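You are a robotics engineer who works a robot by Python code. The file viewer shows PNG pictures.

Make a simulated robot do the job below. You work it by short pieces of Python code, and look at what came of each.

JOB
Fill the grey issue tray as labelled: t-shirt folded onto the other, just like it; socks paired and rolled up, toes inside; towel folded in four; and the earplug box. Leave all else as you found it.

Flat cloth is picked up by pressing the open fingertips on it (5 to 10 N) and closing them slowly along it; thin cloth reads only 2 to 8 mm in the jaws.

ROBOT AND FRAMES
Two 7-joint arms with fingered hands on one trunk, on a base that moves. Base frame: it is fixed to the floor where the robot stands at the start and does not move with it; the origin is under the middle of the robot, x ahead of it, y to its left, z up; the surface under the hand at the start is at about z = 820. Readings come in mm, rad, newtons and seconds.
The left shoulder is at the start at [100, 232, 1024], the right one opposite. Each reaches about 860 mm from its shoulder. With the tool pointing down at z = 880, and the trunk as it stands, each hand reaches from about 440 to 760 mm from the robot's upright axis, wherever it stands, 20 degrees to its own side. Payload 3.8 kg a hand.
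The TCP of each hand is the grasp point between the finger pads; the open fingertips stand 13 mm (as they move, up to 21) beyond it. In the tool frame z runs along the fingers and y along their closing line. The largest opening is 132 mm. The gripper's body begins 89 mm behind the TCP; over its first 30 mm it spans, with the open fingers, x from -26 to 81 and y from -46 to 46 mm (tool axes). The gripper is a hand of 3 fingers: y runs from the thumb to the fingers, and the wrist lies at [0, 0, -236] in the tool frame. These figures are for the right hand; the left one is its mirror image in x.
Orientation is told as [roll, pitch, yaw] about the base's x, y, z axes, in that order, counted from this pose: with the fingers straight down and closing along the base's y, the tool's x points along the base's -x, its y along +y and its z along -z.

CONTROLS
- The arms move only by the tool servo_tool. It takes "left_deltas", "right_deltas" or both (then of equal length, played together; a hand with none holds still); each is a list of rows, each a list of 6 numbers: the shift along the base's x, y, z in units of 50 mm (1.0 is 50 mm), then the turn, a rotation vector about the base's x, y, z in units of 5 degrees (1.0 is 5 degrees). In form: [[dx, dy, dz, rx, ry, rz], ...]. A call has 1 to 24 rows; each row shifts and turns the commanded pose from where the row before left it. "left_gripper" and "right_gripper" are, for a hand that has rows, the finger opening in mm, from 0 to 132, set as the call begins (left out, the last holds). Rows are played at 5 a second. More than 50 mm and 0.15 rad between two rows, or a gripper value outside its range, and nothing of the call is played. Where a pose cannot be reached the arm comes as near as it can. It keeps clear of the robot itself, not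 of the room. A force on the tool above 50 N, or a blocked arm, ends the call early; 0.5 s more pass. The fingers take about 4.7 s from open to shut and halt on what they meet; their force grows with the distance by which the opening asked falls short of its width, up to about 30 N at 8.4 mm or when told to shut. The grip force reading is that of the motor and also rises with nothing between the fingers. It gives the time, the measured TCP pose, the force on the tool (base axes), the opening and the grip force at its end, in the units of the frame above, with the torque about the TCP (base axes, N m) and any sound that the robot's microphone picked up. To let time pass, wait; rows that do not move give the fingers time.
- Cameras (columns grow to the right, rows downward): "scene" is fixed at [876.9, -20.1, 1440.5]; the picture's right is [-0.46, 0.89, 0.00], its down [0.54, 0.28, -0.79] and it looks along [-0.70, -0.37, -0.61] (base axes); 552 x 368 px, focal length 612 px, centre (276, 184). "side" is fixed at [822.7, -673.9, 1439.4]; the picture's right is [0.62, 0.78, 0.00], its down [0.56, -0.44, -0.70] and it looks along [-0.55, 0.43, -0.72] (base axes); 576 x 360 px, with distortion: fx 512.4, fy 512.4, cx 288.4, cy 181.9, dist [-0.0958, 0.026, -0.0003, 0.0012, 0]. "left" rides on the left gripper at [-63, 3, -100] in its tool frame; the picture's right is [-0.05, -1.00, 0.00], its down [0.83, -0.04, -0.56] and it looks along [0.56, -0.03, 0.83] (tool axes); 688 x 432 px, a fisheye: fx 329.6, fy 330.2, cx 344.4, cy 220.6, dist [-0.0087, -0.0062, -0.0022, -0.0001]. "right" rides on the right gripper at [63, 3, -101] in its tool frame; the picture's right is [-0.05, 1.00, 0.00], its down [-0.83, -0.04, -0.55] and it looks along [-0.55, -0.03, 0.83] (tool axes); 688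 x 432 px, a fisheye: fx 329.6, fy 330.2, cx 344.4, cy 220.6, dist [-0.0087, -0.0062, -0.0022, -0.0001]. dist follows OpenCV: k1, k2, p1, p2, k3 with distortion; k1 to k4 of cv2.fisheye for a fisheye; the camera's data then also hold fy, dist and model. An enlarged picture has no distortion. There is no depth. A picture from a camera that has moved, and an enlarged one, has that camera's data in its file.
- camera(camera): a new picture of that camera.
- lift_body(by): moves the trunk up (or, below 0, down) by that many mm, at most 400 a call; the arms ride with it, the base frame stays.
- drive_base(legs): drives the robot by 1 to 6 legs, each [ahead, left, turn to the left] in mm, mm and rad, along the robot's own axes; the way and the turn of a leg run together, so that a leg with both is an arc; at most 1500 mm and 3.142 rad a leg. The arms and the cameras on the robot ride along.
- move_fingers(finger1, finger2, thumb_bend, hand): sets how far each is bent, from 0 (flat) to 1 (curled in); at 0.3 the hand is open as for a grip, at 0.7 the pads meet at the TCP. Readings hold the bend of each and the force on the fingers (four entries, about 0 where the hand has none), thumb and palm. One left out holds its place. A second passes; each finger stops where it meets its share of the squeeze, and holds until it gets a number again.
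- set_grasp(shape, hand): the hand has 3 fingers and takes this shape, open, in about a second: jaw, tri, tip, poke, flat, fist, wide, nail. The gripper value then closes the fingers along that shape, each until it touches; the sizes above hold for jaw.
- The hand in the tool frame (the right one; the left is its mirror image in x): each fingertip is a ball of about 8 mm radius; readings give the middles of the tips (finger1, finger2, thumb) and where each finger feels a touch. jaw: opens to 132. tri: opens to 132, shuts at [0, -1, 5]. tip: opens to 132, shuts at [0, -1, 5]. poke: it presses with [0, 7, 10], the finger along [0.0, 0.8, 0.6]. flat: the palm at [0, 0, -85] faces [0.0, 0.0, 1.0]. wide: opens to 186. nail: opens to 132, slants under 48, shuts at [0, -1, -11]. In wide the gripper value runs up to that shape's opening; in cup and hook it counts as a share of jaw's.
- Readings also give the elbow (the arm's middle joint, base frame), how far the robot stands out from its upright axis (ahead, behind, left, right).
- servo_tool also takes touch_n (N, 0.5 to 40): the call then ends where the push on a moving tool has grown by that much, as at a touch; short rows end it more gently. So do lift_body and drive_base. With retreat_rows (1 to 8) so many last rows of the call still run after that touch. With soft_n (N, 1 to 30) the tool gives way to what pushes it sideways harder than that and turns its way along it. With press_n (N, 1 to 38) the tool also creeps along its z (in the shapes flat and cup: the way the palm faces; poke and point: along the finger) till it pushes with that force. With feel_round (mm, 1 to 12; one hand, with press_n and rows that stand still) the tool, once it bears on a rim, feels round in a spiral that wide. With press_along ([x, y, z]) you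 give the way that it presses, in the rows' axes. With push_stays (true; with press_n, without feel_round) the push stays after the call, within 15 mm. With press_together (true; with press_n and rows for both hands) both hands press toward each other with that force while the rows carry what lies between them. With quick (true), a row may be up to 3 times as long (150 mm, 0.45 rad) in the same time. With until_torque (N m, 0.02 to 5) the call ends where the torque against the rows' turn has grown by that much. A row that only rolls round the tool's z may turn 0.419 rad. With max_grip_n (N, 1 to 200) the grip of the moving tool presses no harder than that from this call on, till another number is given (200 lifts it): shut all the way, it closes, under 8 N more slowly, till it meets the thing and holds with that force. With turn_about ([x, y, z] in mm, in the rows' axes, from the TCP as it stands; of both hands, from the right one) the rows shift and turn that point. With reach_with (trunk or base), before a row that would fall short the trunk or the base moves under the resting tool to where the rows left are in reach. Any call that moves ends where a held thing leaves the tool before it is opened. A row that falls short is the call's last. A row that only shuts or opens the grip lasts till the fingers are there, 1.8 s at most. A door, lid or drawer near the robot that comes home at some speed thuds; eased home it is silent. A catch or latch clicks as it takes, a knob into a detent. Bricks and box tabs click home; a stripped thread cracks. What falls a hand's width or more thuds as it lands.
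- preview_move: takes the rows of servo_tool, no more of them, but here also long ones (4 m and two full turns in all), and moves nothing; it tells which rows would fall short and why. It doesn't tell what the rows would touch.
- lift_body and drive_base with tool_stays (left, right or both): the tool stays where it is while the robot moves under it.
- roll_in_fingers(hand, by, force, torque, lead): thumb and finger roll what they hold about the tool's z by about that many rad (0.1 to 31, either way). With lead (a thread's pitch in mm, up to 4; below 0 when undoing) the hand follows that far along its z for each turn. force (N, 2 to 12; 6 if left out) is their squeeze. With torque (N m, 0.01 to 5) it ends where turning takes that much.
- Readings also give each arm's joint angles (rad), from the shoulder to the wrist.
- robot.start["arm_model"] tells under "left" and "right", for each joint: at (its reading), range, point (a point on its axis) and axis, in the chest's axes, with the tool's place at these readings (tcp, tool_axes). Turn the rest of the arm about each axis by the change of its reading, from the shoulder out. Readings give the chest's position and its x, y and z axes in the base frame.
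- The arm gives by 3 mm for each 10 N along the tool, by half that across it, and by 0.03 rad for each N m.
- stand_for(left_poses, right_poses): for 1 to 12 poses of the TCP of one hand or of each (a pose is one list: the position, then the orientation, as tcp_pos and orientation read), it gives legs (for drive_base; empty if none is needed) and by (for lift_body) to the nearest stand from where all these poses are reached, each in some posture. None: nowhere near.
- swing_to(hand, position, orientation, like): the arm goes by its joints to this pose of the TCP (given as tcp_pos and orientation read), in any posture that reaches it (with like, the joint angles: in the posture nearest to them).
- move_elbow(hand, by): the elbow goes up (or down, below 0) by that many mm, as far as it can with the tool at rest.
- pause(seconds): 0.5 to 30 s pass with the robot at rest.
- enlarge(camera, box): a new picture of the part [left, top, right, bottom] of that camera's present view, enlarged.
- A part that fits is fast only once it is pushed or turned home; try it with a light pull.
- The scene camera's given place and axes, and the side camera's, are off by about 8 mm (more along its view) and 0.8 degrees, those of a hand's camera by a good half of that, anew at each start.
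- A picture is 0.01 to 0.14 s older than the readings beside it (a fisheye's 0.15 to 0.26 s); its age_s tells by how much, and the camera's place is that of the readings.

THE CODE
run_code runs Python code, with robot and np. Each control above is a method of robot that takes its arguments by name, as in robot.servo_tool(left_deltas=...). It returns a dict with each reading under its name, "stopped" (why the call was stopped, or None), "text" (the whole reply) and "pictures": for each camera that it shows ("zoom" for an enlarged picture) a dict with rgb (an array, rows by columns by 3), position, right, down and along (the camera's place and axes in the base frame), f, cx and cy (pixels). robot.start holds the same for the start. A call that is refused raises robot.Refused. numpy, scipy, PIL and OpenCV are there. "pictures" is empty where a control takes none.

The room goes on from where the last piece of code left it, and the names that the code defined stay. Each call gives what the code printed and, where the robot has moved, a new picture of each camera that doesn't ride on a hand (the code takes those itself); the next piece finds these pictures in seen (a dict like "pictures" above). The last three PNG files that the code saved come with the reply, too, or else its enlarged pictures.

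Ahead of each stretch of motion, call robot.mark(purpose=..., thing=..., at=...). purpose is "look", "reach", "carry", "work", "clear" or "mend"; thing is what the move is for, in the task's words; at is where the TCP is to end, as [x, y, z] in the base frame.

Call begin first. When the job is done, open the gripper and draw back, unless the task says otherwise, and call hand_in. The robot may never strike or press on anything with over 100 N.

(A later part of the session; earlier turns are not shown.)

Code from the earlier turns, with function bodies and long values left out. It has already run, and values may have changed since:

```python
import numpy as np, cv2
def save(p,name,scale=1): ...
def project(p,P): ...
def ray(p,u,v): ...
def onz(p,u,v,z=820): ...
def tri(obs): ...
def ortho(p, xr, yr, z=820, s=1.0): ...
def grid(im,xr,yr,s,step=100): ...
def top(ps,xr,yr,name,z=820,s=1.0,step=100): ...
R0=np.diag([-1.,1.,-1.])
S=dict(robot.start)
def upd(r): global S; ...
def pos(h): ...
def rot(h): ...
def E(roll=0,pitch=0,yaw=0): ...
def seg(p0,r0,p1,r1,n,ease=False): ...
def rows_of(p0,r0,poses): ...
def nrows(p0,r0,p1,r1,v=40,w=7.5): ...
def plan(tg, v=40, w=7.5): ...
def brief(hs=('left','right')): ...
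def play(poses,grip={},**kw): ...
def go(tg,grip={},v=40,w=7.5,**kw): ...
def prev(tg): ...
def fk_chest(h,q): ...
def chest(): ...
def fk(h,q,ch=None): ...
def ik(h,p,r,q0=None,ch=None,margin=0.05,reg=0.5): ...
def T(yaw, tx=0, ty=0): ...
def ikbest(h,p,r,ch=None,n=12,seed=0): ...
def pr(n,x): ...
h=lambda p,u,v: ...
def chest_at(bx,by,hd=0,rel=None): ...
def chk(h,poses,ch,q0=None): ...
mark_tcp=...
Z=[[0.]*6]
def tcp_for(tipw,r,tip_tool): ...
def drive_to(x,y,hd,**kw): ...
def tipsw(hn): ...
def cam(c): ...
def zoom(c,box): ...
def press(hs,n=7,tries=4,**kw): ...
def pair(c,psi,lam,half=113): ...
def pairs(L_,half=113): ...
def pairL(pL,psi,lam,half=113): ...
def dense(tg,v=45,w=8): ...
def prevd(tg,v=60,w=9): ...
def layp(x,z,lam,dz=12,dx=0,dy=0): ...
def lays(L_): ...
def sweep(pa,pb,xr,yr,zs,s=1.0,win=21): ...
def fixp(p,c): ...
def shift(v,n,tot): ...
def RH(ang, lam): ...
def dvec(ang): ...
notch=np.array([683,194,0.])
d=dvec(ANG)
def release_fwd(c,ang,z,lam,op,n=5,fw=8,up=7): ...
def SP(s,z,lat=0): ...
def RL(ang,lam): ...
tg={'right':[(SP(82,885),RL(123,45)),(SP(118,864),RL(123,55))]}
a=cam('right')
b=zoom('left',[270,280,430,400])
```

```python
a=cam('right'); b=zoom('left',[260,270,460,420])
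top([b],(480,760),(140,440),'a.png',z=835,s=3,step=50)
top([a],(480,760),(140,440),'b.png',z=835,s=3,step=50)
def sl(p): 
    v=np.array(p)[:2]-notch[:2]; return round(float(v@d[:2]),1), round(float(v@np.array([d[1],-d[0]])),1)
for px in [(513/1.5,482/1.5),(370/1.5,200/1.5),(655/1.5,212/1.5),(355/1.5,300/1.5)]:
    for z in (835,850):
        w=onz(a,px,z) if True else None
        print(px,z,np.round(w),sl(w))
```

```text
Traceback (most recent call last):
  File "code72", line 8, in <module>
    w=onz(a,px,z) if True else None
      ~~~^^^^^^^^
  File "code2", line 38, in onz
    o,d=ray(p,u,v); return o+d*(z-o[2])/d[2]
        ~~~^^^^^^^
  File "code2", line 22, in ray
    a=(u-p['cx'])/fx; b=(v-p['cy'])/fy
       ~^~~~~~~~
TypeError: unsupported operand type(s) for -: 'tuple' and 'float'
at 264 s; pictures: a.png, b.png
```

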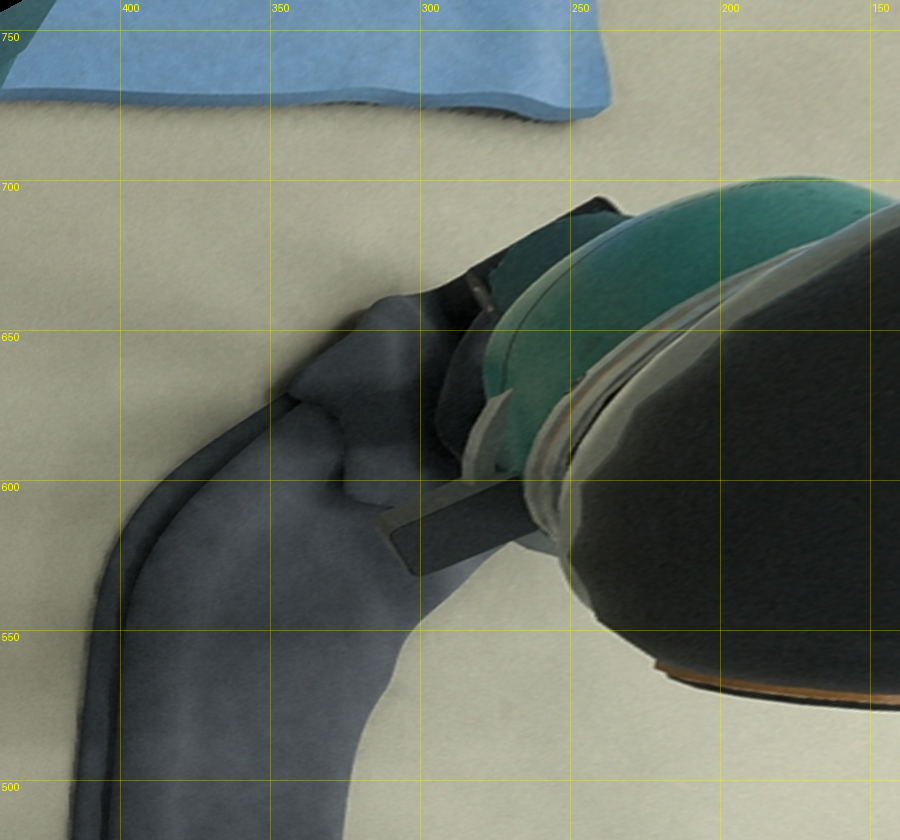

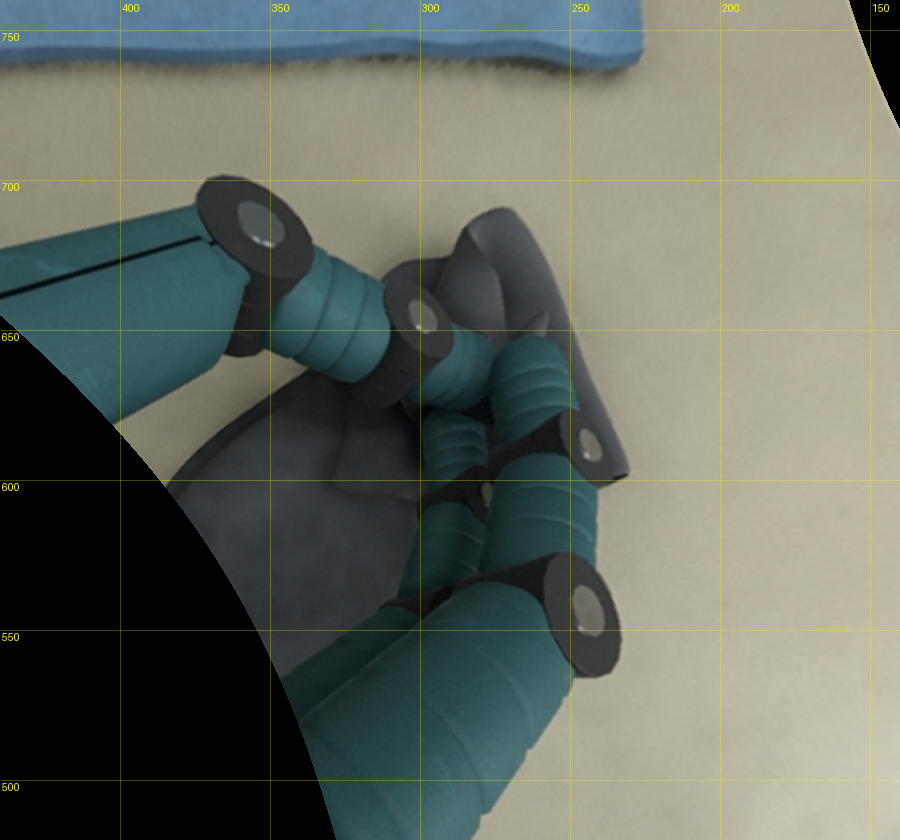

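```python
go({'right':[(SP(120,852),RL(123,55))]},v=6); brief(['right'])
play({'right':seg(pos('right'),rot('right'),SP(122,856),RL(123,52),6)},grip={'right':36})
brief(['right'])
tg={'right':[(SP(128,890),RL(123,40)),(SP(95,925),RH(123,0))]}
print(prevd(tg))
save(cam('right'),'a.png',1.5)
```

```text
right [618.2 294.1 852.9] [ -0.3  55.  122.4] F [0.7, -0.1, 0.5] open 0.0 grip 29.8 ff [0.1, 0.0, 0.1, 0.0, 0.1, 0.0] q [2.463, 0.658, -1.958, 1.672, -1.836, 1.777, 0.888] elb [427.0, 207.0, 1129.0]
t 264.4 stopped None base [19.9, 450.5, 0.005] chest [73.8, 451.4, 1011.2] [-310.0, 171.0]
right [615.8 297.1 855.2] [  0.4  51.7 123.5] F [0.6, 0.1, 0.0] open 36.2 grip 0.1 ff [0.0, 0.0, 0.0, 0.0, 0.0, 0.0] q [2.468, 0.686, -1.93, 1.679, -1.808, 1.756, 0.855] elb [424.9, 199.0, 1131.8]
t 266.4 stopped None base [19.9, 450.6, 0.005] chest [73.7, 451.4, 1011.2] [-310.0, 171.0]
every row is in reach
True
at 266 s; pictures: scene, side, a.png
```

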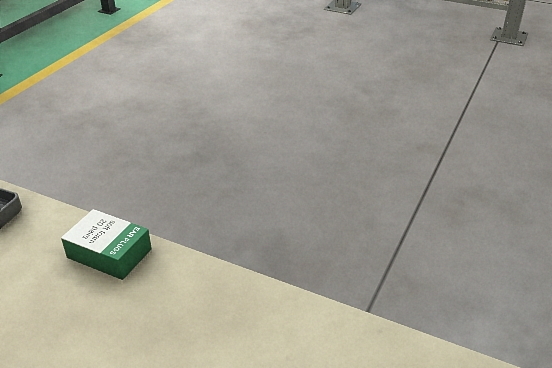

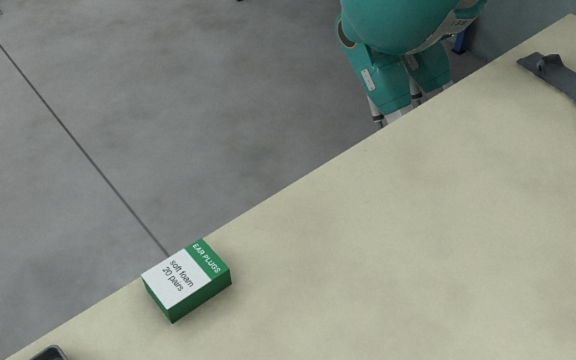

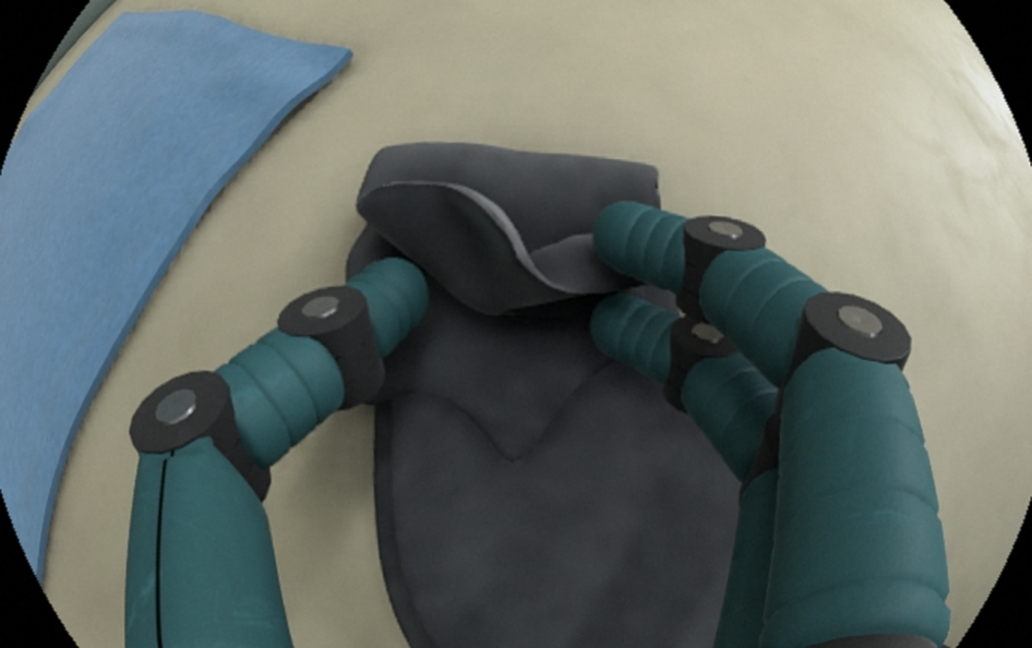

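```python
robot.mark(purpose='reach',thing='folded toe end of the socks',at=list(np.round(SP(90,900))))
go({'right':[(SP(134,885),RL(123,42)),(SP(90,915),RH(123,0))]},v=14,w=8,grip={'right':60}); brief(['right'])
a=cam('right'); b=zoom('left',[290,300,420,400])
save(a,'a.png',1.5); save(b,'b.png',1); mark_tcp(a,'right',(540,740),(170,370),'c.png',s=4,z=835)
```

```text
right [633.3 269.3 914.7] [-3.000e-01  1.000e-01 -1.472e+02] F [0.4, -0.1, 0.4] open 59.3 grip 0.1 ff [0.1, 0.0, 0.1, 0.0, 0.0, 0.0] q [2.382, 1.049, -1.593, 1.295, -1.222, 1.611, -1.395] elb [397.1, 87.0, 1128.0]
t 270.1 stopped None base [20.0, 450.6, 0.005] chest [73.7, 451.5, 1011.2] [-310.0, 171.0]
at 270 s; pictures: scene, side, a.png, b.png, c.png
```

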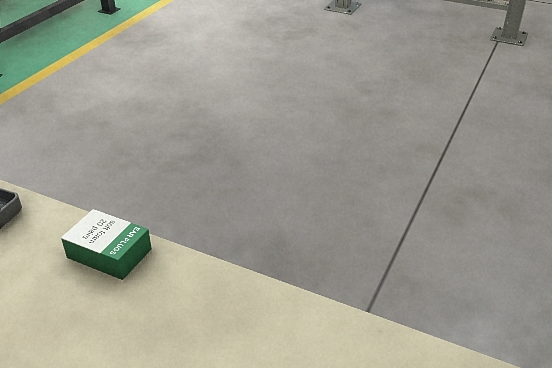

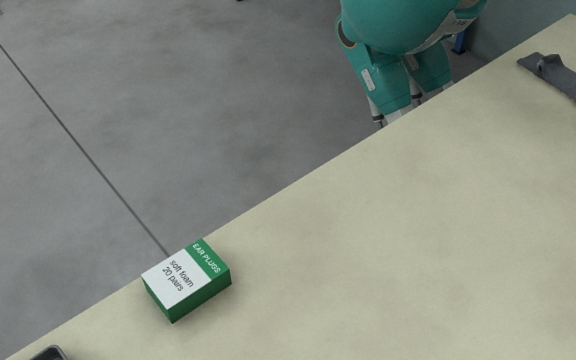

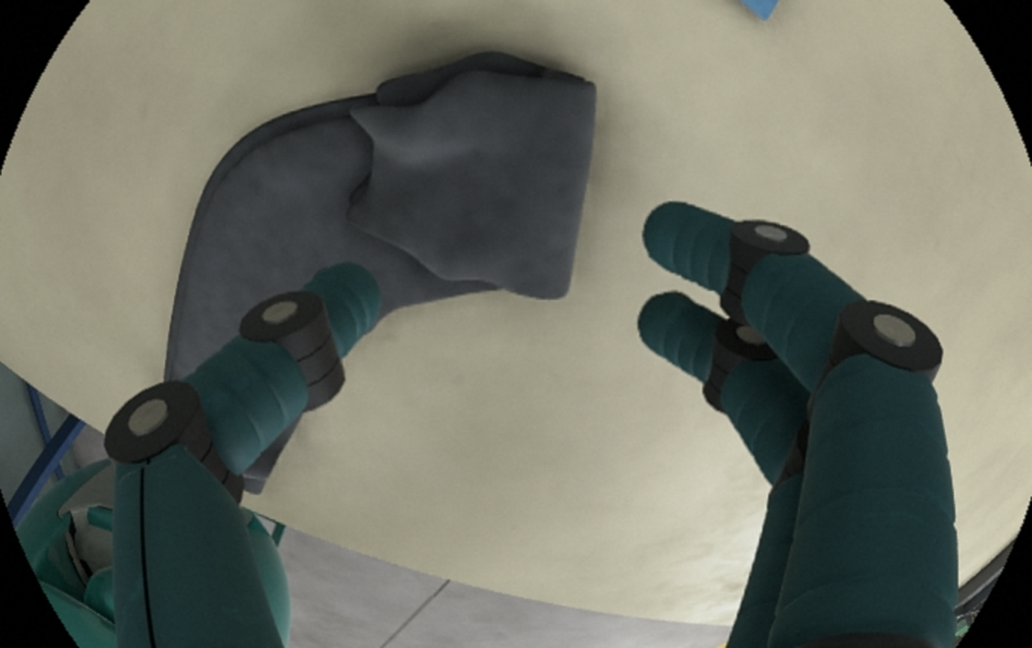

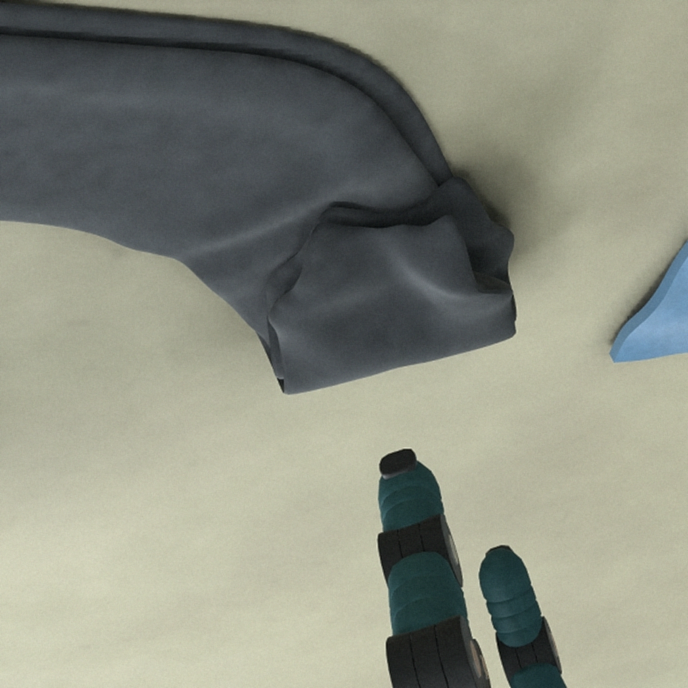

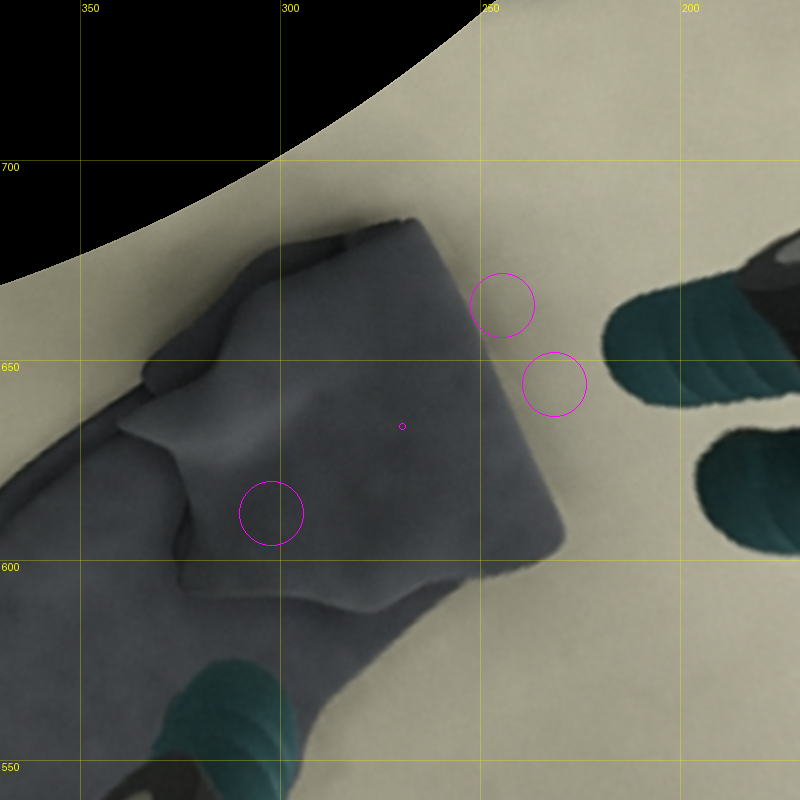

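```python
for (u,v),(u2,v2) in [((596,85),(515,333)),((568,296),(285,392)),((350,218),(332,208)),((352,110),(460,216))]:
    o1,d1=ray(a,u/1.5,v/1.5); o2,d2=ray(b,u2,v2)
    A=np.array([d1,-d2]).T; t=np.linalg.lstsq(A,o2-o1,rcond=None)[0]
    print(np.round(o1+d1*t[0]),np.round(o2+d2*t[1]))
```

```text
(obs)
[685. 266. 837.] [677. 261. 837.]
[605. 227. 833.] [603. 225. 835.]
[593. 323. 833.] [595. 325. 832.]
[637. 338. 842.] [632. 335. 843.]
at 270 s; pictures: none, as the robot has not moved
```

```python
def scoop_plan(O,ang,lam,op,back=13,adv=14,zt=827.5,opf=8):
    n=dvec(ang); r=RH(ang,lam); O=np.array([O[0],O[1],0.])
    p0=tcp_for(O-n*back+[0,0,zt],r,[0,8+op/2,5])
    N=int(np.ceil((op-opf)/5.6)); P=[]
    for i in range(1,N+1):
        t=i/N; o=op+(opf-op)*t
        P.append((tcp_for(O+n*(-back+(back+adv)*t)+[0,0,zt],r,[0,8+o/2,5]),r))
    return p0,r,P
O=(645,248)
p0,r,P=scoop_plan(O,115,-20,44)
print(np.round(p0),np.round(P[-1][0]))
P1=np.array([608,313,0.])
ok=prevd({'right':[(p0+[0,0,25],r),(p0,r),(P[-1][0],r),(np.array([628,282,872.]),RH(120,15)),(P1+[0,0,855],RH(129,55))]})
if ok:
    robot.mark(purpose='reach',thing='folded toe end of the socks',at=list(np.round(p0)))
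    go({'right':[(p0+[0,0,28],r),(p0+[0,0,6],r)]},v=[14,8],w=5,grip={'right':44})
    brief(['right'])
    a=cam('right'); save(a,'a.png',1.5); mark_tcp(a,'right',(560,720),(190,350),'c.png',s=5,z=830)
```

```text
[639. 260. 842.] [635. 269. 836.]
every row is in reach
right [639.5 260.2 848.8] [-2.00e+01 -1.00e-01 -1.55e+02] F [0.5, 0.1, 0.3] open 43.7 grip 0.0 ff [0.0, 0.0, 0.1, 0.0, 0.0, 0.1] q [2.154, 1.08, -1.506, 1.131, -1.011, 1.522, -1.497] elb [402.0, 63.9, 1072.2]
t 271.9 stopped None base [19.9, 450.5, 0.005] chest [73.8, 451.3, 1011.2] [-310.0, 171.0]
at 272 s; pictures: scene, side, a.png, c.png
```

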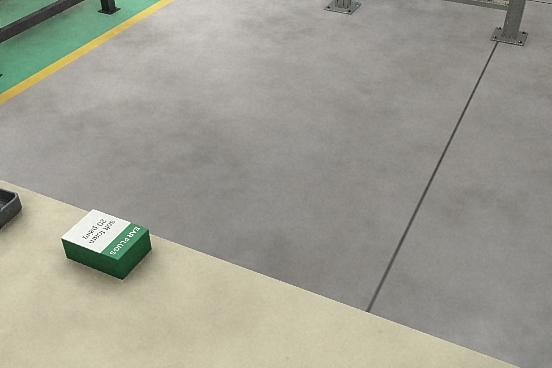

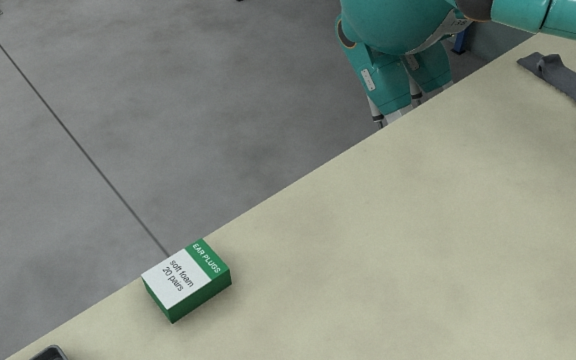

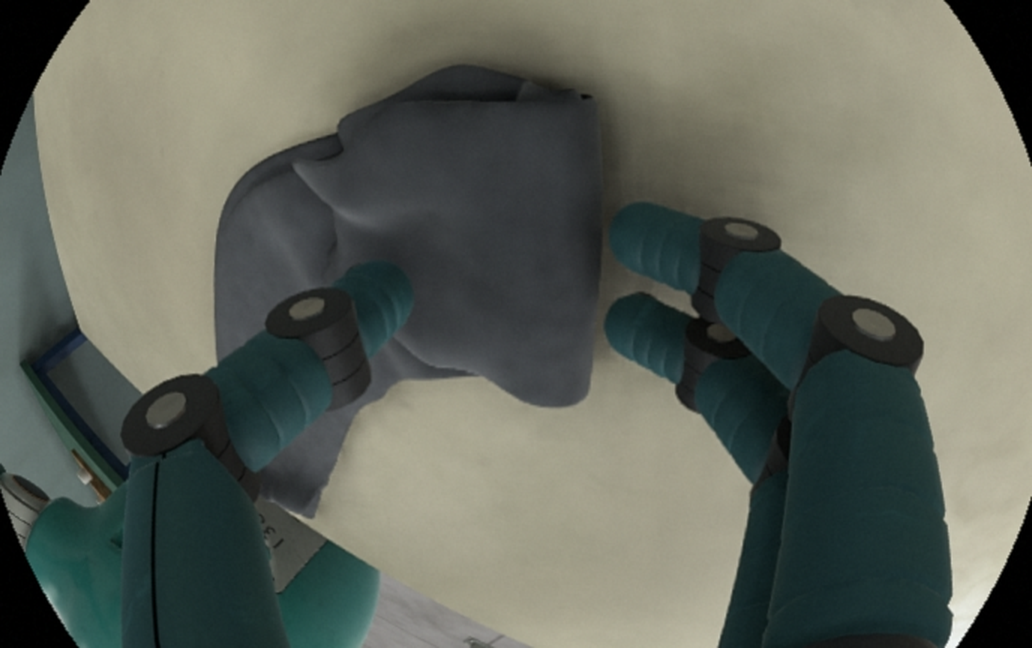

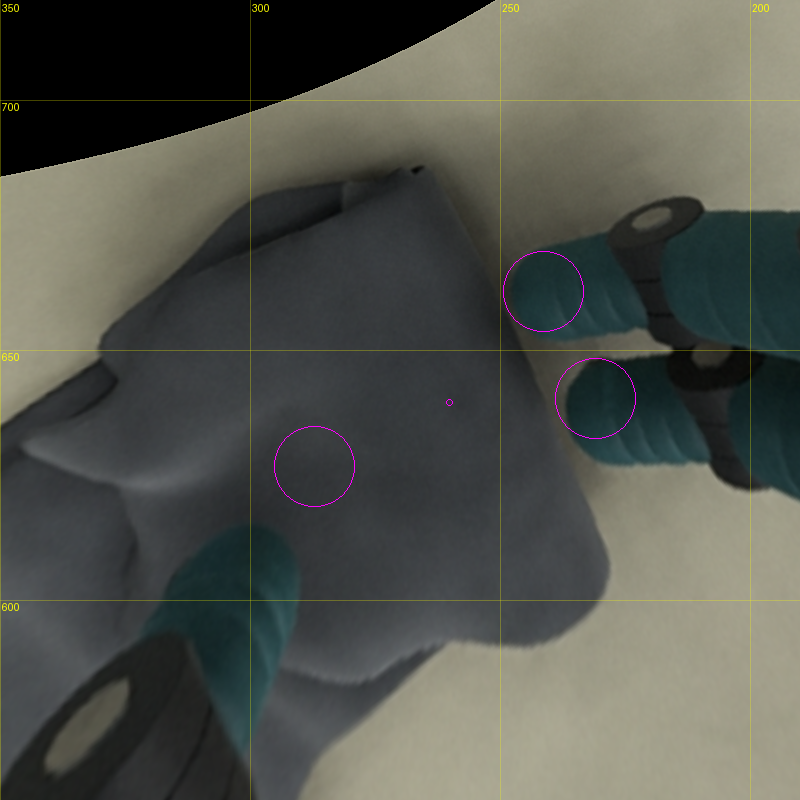

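```python
def scoop(p0,P,n=4):
    press(['right'],n=n,press_along=[0,0,-1]); brief(['right'])
    rows=rows_of(p0,P[0][1],P)+Z*1
    upd(robot.servo_tool(right_deltas=rows,right_gripper=0,press_n=n,press_along=[0,0,-1])); brief(['right'])
scoop(p0,P)
a=cam('right'); save(a,'a.png',1.5); save(zoom('left',[290,300,420,400]),'b.png',1)
```

```text
right [639.6 260.4 843.2] [-1.96e+01  1.00e-01 -1.55e+02] F [0.8, -1.2, 5.1] open 43.0 grip 0.1 ff [2.0, 2.6, 0.0, 0.0, 0.0, 0.0] q [2.145, 1.082, -1.506, 1.141, -1.021, 1.506, -1.494] elb [402.0, 63.2, 1070.0]
t 274.2 stopped None base [19.9, 450.5, 0.005] chest [73.4, 451.3, 1011.2] [-310.0, 171.0]
right [635.5 269.1 836.5] [-1.98e+01  1.00e-01 -1.55e+02] F [0.8, -1.2, 4.8] open 0.0 grip 0.2 ff [0.8, 0.9, 0.0, 0.1, 0.0, 0.1] q [2.135, 1.08, -1.504, 1.175, -1.023, 1.482, -1.47] elb [402.1, 63.1, 1066.9]
t 276.3 stopped None base [20.0, 450.5, 0.005] chest [73.5, 451.3, 1011.2] [-310.0, 171.0]
at 278 s; pictures: scene, side, a.png, b.png
```

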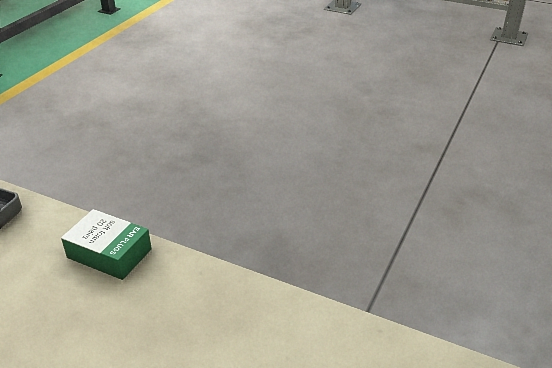

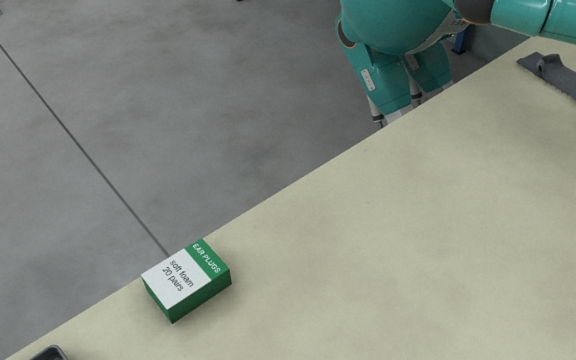

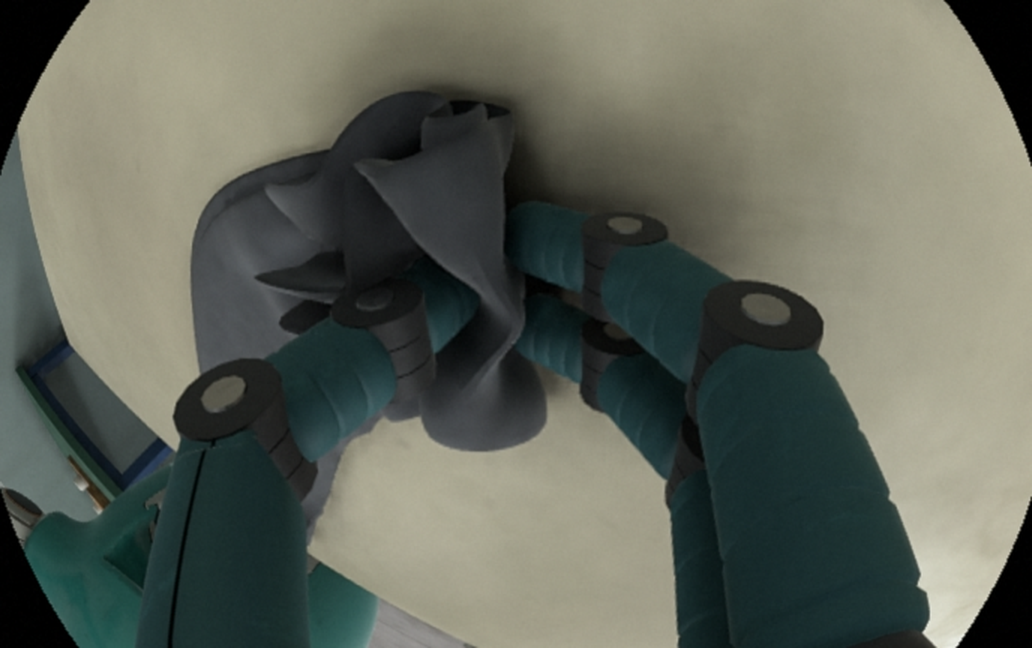

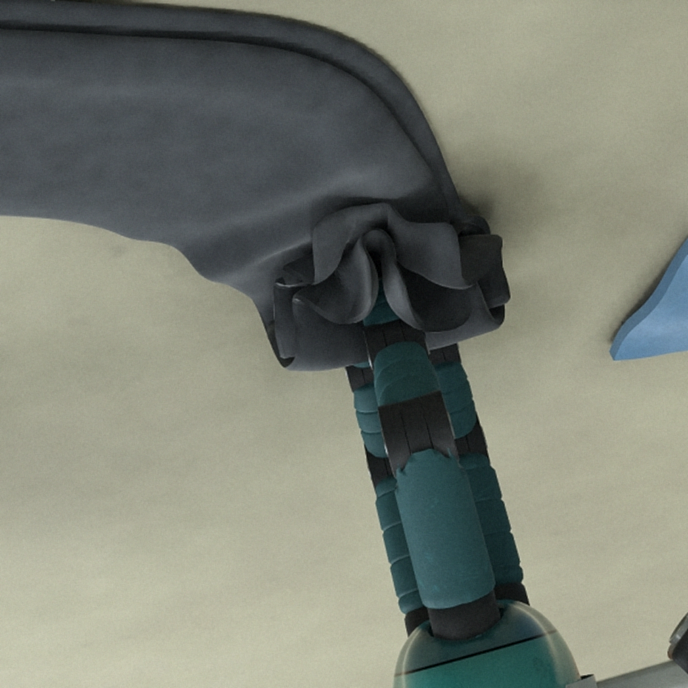

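```python
robot.mark(purpose='work',thing='roll up the socks',at=[608,313,855])
go({'right':[(np.array([633,274,862.]),RH(117,5)),(np.array([622,292,870.]),RH(123,35)),(np.array([609,312,856.]),RH(129,55))]},v=8,w=6); brief(['right'])
a=cam('right'); save(a,'a.png',1.5); save(zoom('left',[280,290,430,400]),'b.png',1)
```

```text
right [609.  312.1 855.1] [ 5.540e+01 -1.000e-01 -1.411e+02] F [1.0, -0.1, 2.7] open 0.0 grip 29.5 ff [0.0, 0.0, 0.0, 0.0, 0.0, 0.1] q [2.473, 0.658, -1.937, 1.758, -1.881, 1.773, -0.689] elb [426.0, 207.9, 1132.0]
t 282.3 stopped None base [19.9, 450.6, 0.005] chest [73.5, 451.3, 1011.3] [-310.0, 171.0]
at 282 s; pictures: scene, side, a.png, b.png
```

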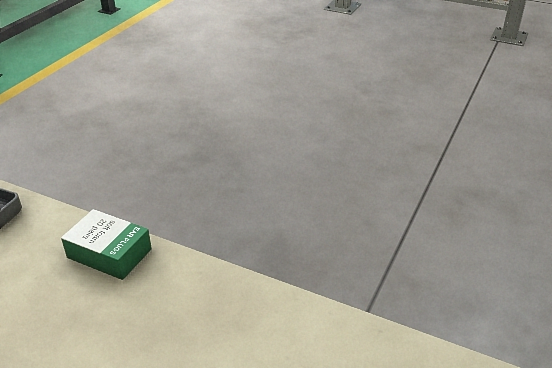

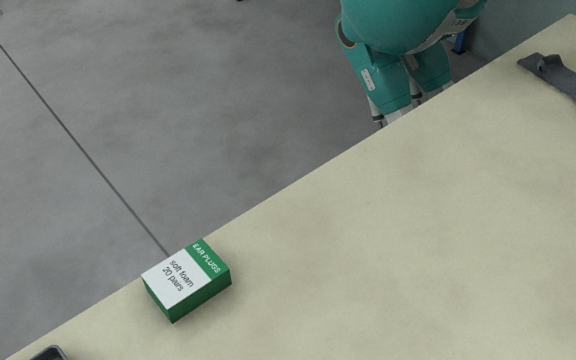

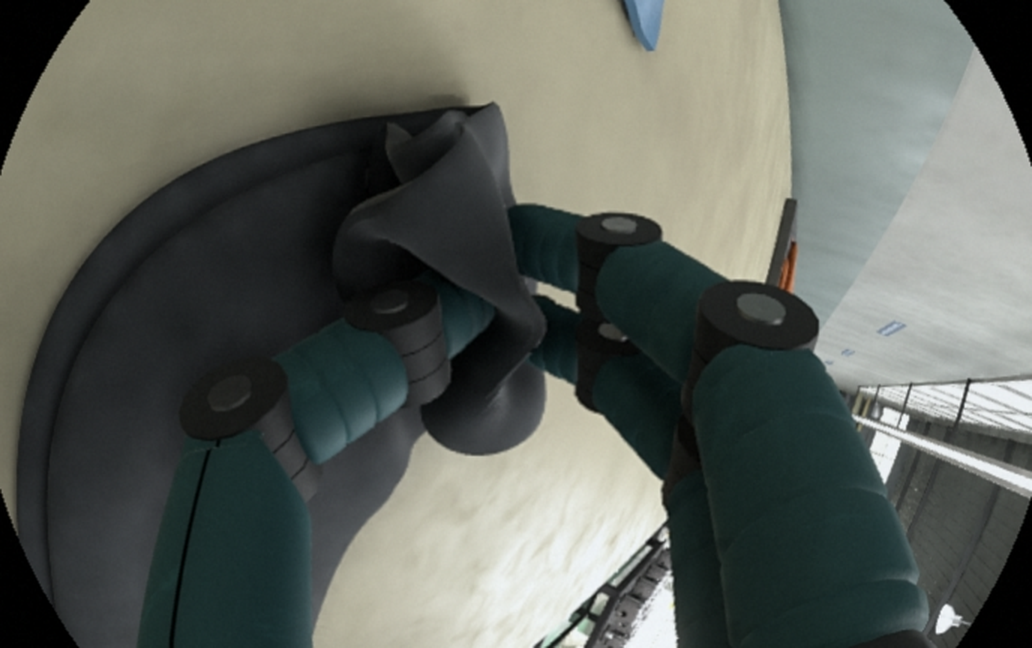

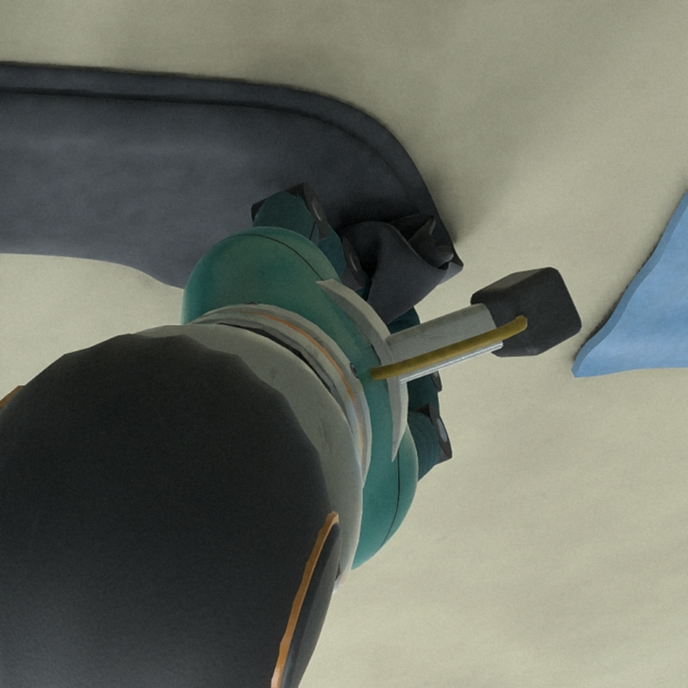

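```python
def tipsw(hn='right'):
    Rm=rot(hn).as_matrix()@R0
    return np.array([pos(hn)+Rm@np.array(t) for t in S[hn+'_fingertips']])
def unhook(ang,lam0,op,fw=8,dz=3,lam1=4):
    W=tipsw(); F0=(W[0]+W[1])/2; th=W[2]; n=dvec(ang); o0=S['right_opening']
    N=max(int(np.ceil((op-o0)/5.5)),int(np.ceil((lam0-lam1)/7.5))); P=[]; lam=lam0
    for i in range(1,N+1):
        t=i/N; o=min(op,o0+5.5*i); lam=lam1+(lam0-lam1)*(1-t)**1.15
        r=RH(ang,lam); F=F0+n*fw*t; F[2]=th[2]+1+dz*t+(17+o)*np.sin(np.radians(lam))
        P.append((tcp_for(F,r,[0,8+o/2,5]),r))
    return P
print(np.round(tipsw()))
P=unhook(129,55,46)
print([np.round(p[0]) for p in P])
print(np.abs(np.array(rows_of(pos('right'),rot('right'),P))).max(0))
play({'right':P+[P[-1]]},grip={'right':46}); brief(['right']); print(np.round(tipsw()))
a=cam('right'); save(a,'a.png',1.5); save(zoom('left',[280,290,430,400]),'b.png',1)
```

```text
[[623. 313. 856.]
 [605. 298. 857.]
 [607. 315. 844.]]
[array([607., 315., 857.]), array([605., 317., 859.]), array([602., 320., 860.]), array([600., 323., 860.]), array([598., 326., 860.]), array([595., 329., 860.]), array([593., 332., 858.]), array([591., 335., 857.]), array([589., 336., 855.])]
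[0.04817081 0.059486   0.04206968 1.08239856 0.84521139 0.02249926]
right [589.9 336.7 854. ] [ 3.900e+00  1.000e-01 -1.411e+02] F [0.3, 0.1, 0.2] open 45.8 grip 0.1 ff [0.1, 0.1, 0.1, 0.1, 0.0, 0.0] q [2.339, 0.979, -1.606, 1.569, -1.326, 1.482, -1.185] elb [409.9, 104.0, 1113.9]
t 284.4 stopped None base [19.9, 450.5, 0.005] chest [73.8, 451.3, 1011.1] [-310.0, 171.0]
[[619. 320. 852.]
 [600. 304. 852.]
 [570. 361. 847.]]
at 285 s; pictures: scene, side, a.png, b.png
```

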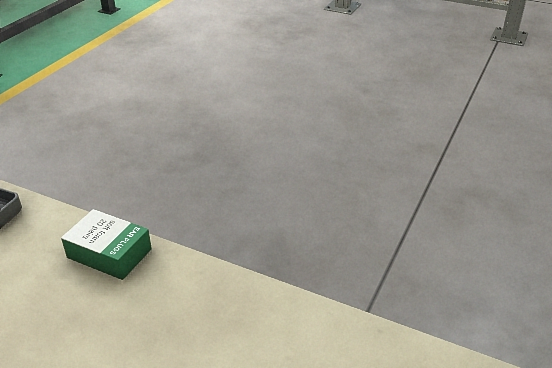

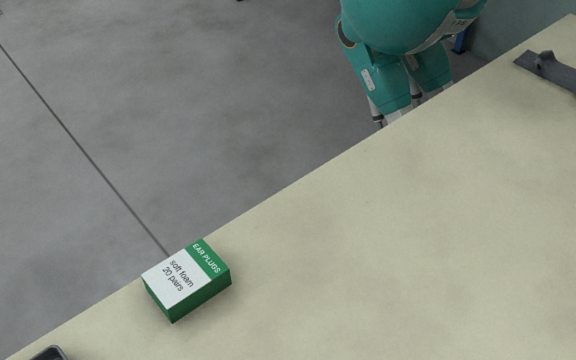

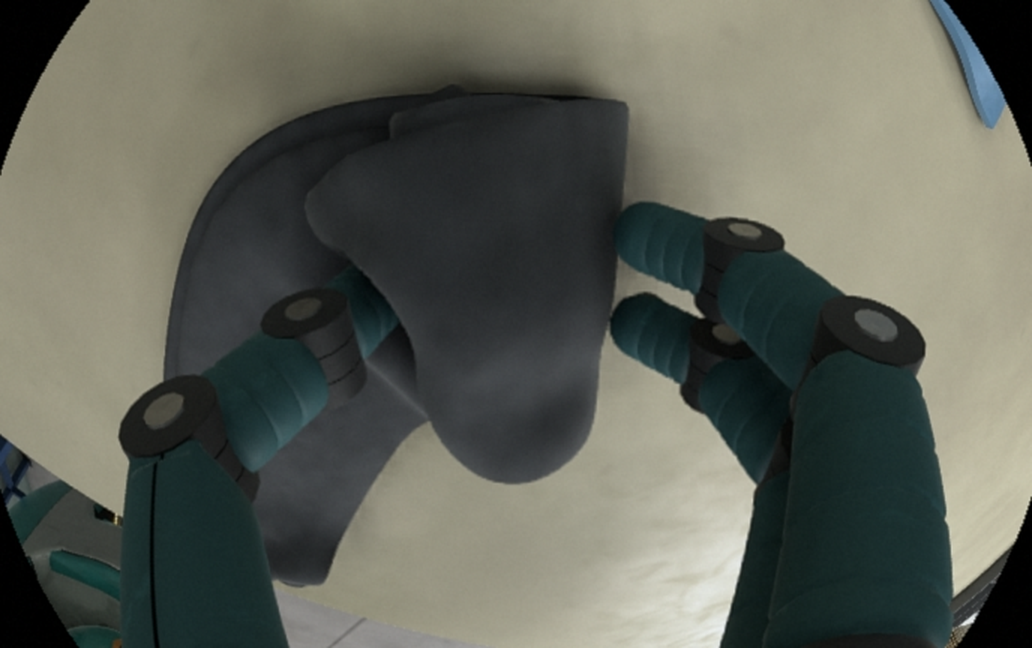

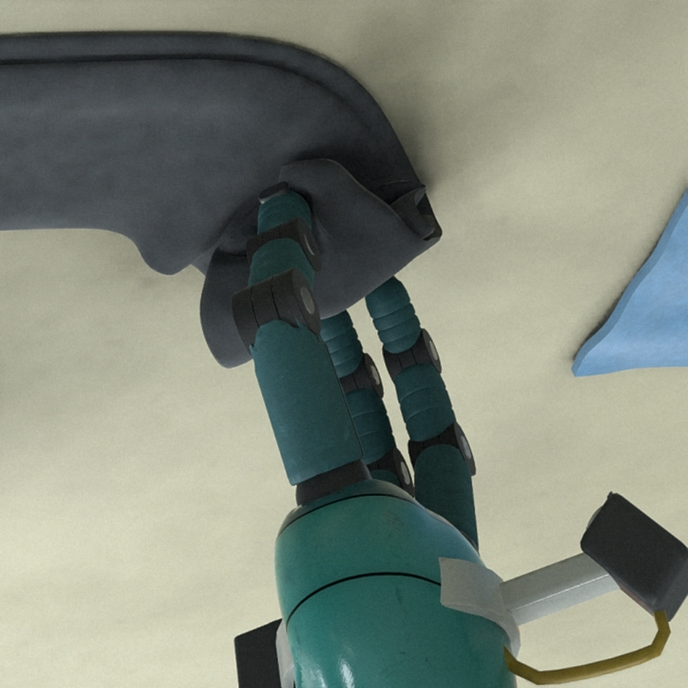

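```python
a=cam('right'); b=zoom('left',[270,290,420,400])
mark_tcp(a,'right',(490,690),(240,440),'a.png',s=4,z=845)
mark_tcp(b,'right',(490,690),(240,440),'b.png',s=4,z=845)
c=zoom('right',[170,30,470,350]); save(c,'c.png',1.3)
```

```text
at 285 s; pictures: a.png, b.png, c.png
```

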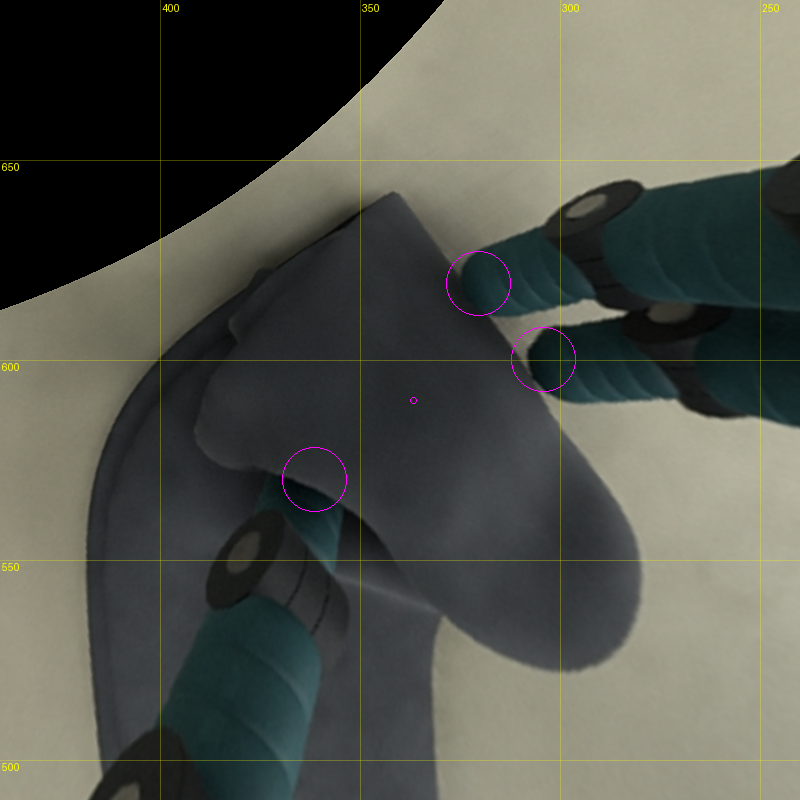

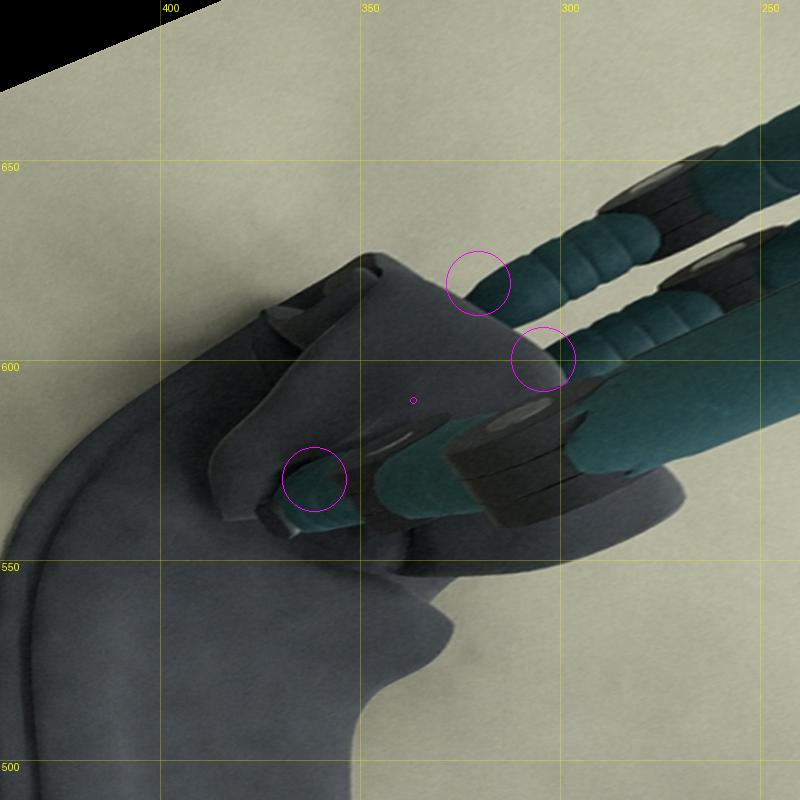

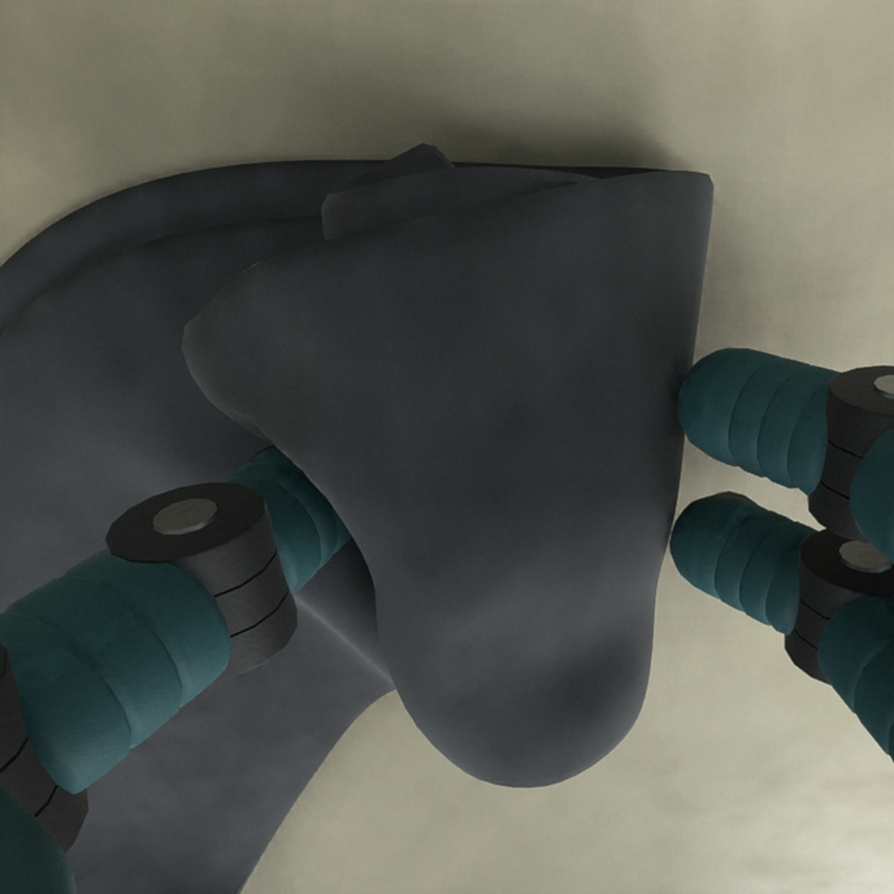

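```python
robot.mark(purpose='reach',thing='sock roll, for the next turn',at=[590,335,860])
W=tipsw(); F0=(W[0]+W[1])/2; n=dvec(129)
P=[]
for i,(o,lam,fw,dz) in enumerate([(51,4,0,0),(57,4,1,0),(62,3,2,1),(68,0,1,2),(72,-4,0,2),(72,-9,-3,1),(72,-14,-6,0),(72,-18,-8,-2)]):
    r=RH(129,lam); P.append((tcp_for(F0+n*fw+[0,0,dz],r,[0,8+o/2,5]),r))
play({'right':P},grip={'right':72}); brief(['right']); print(np.round(tipsw()))
a=cam('right'); b=zoom('left',[270,290,420,400])
mark_tcp(a,'right',(490,690),(240,440),'a.png',s=4,z=840)
save(b,'b.png',1.2); save(a,'c.png',1.5)
```

```text
right [589.2 336.9 868.1] [-1.86e+01  1.00e-01 -1.41e+02] F [0.2, 0.1, 0.1] open 71.3 grip 0.0 ff [0.0, 0.0, 0.0, 0.0, 0.0, 0.1] q [2.21, 1.025, -1.466, 1.34, -1.031, 1.532, -1.452] elb [409.0, 84.0, 1085.0]
t 286.6 stopped None base [19.9, 450.5, 0.005] chest [73.7, 451.3, 1011.1] [-310.0, 171.0]
[[623. 313. 850.]
 [605. 298. 849.]
 [561. 371. 879.]]
at 287 s; pictures: scene, side, a.png, b.png, c.png
```

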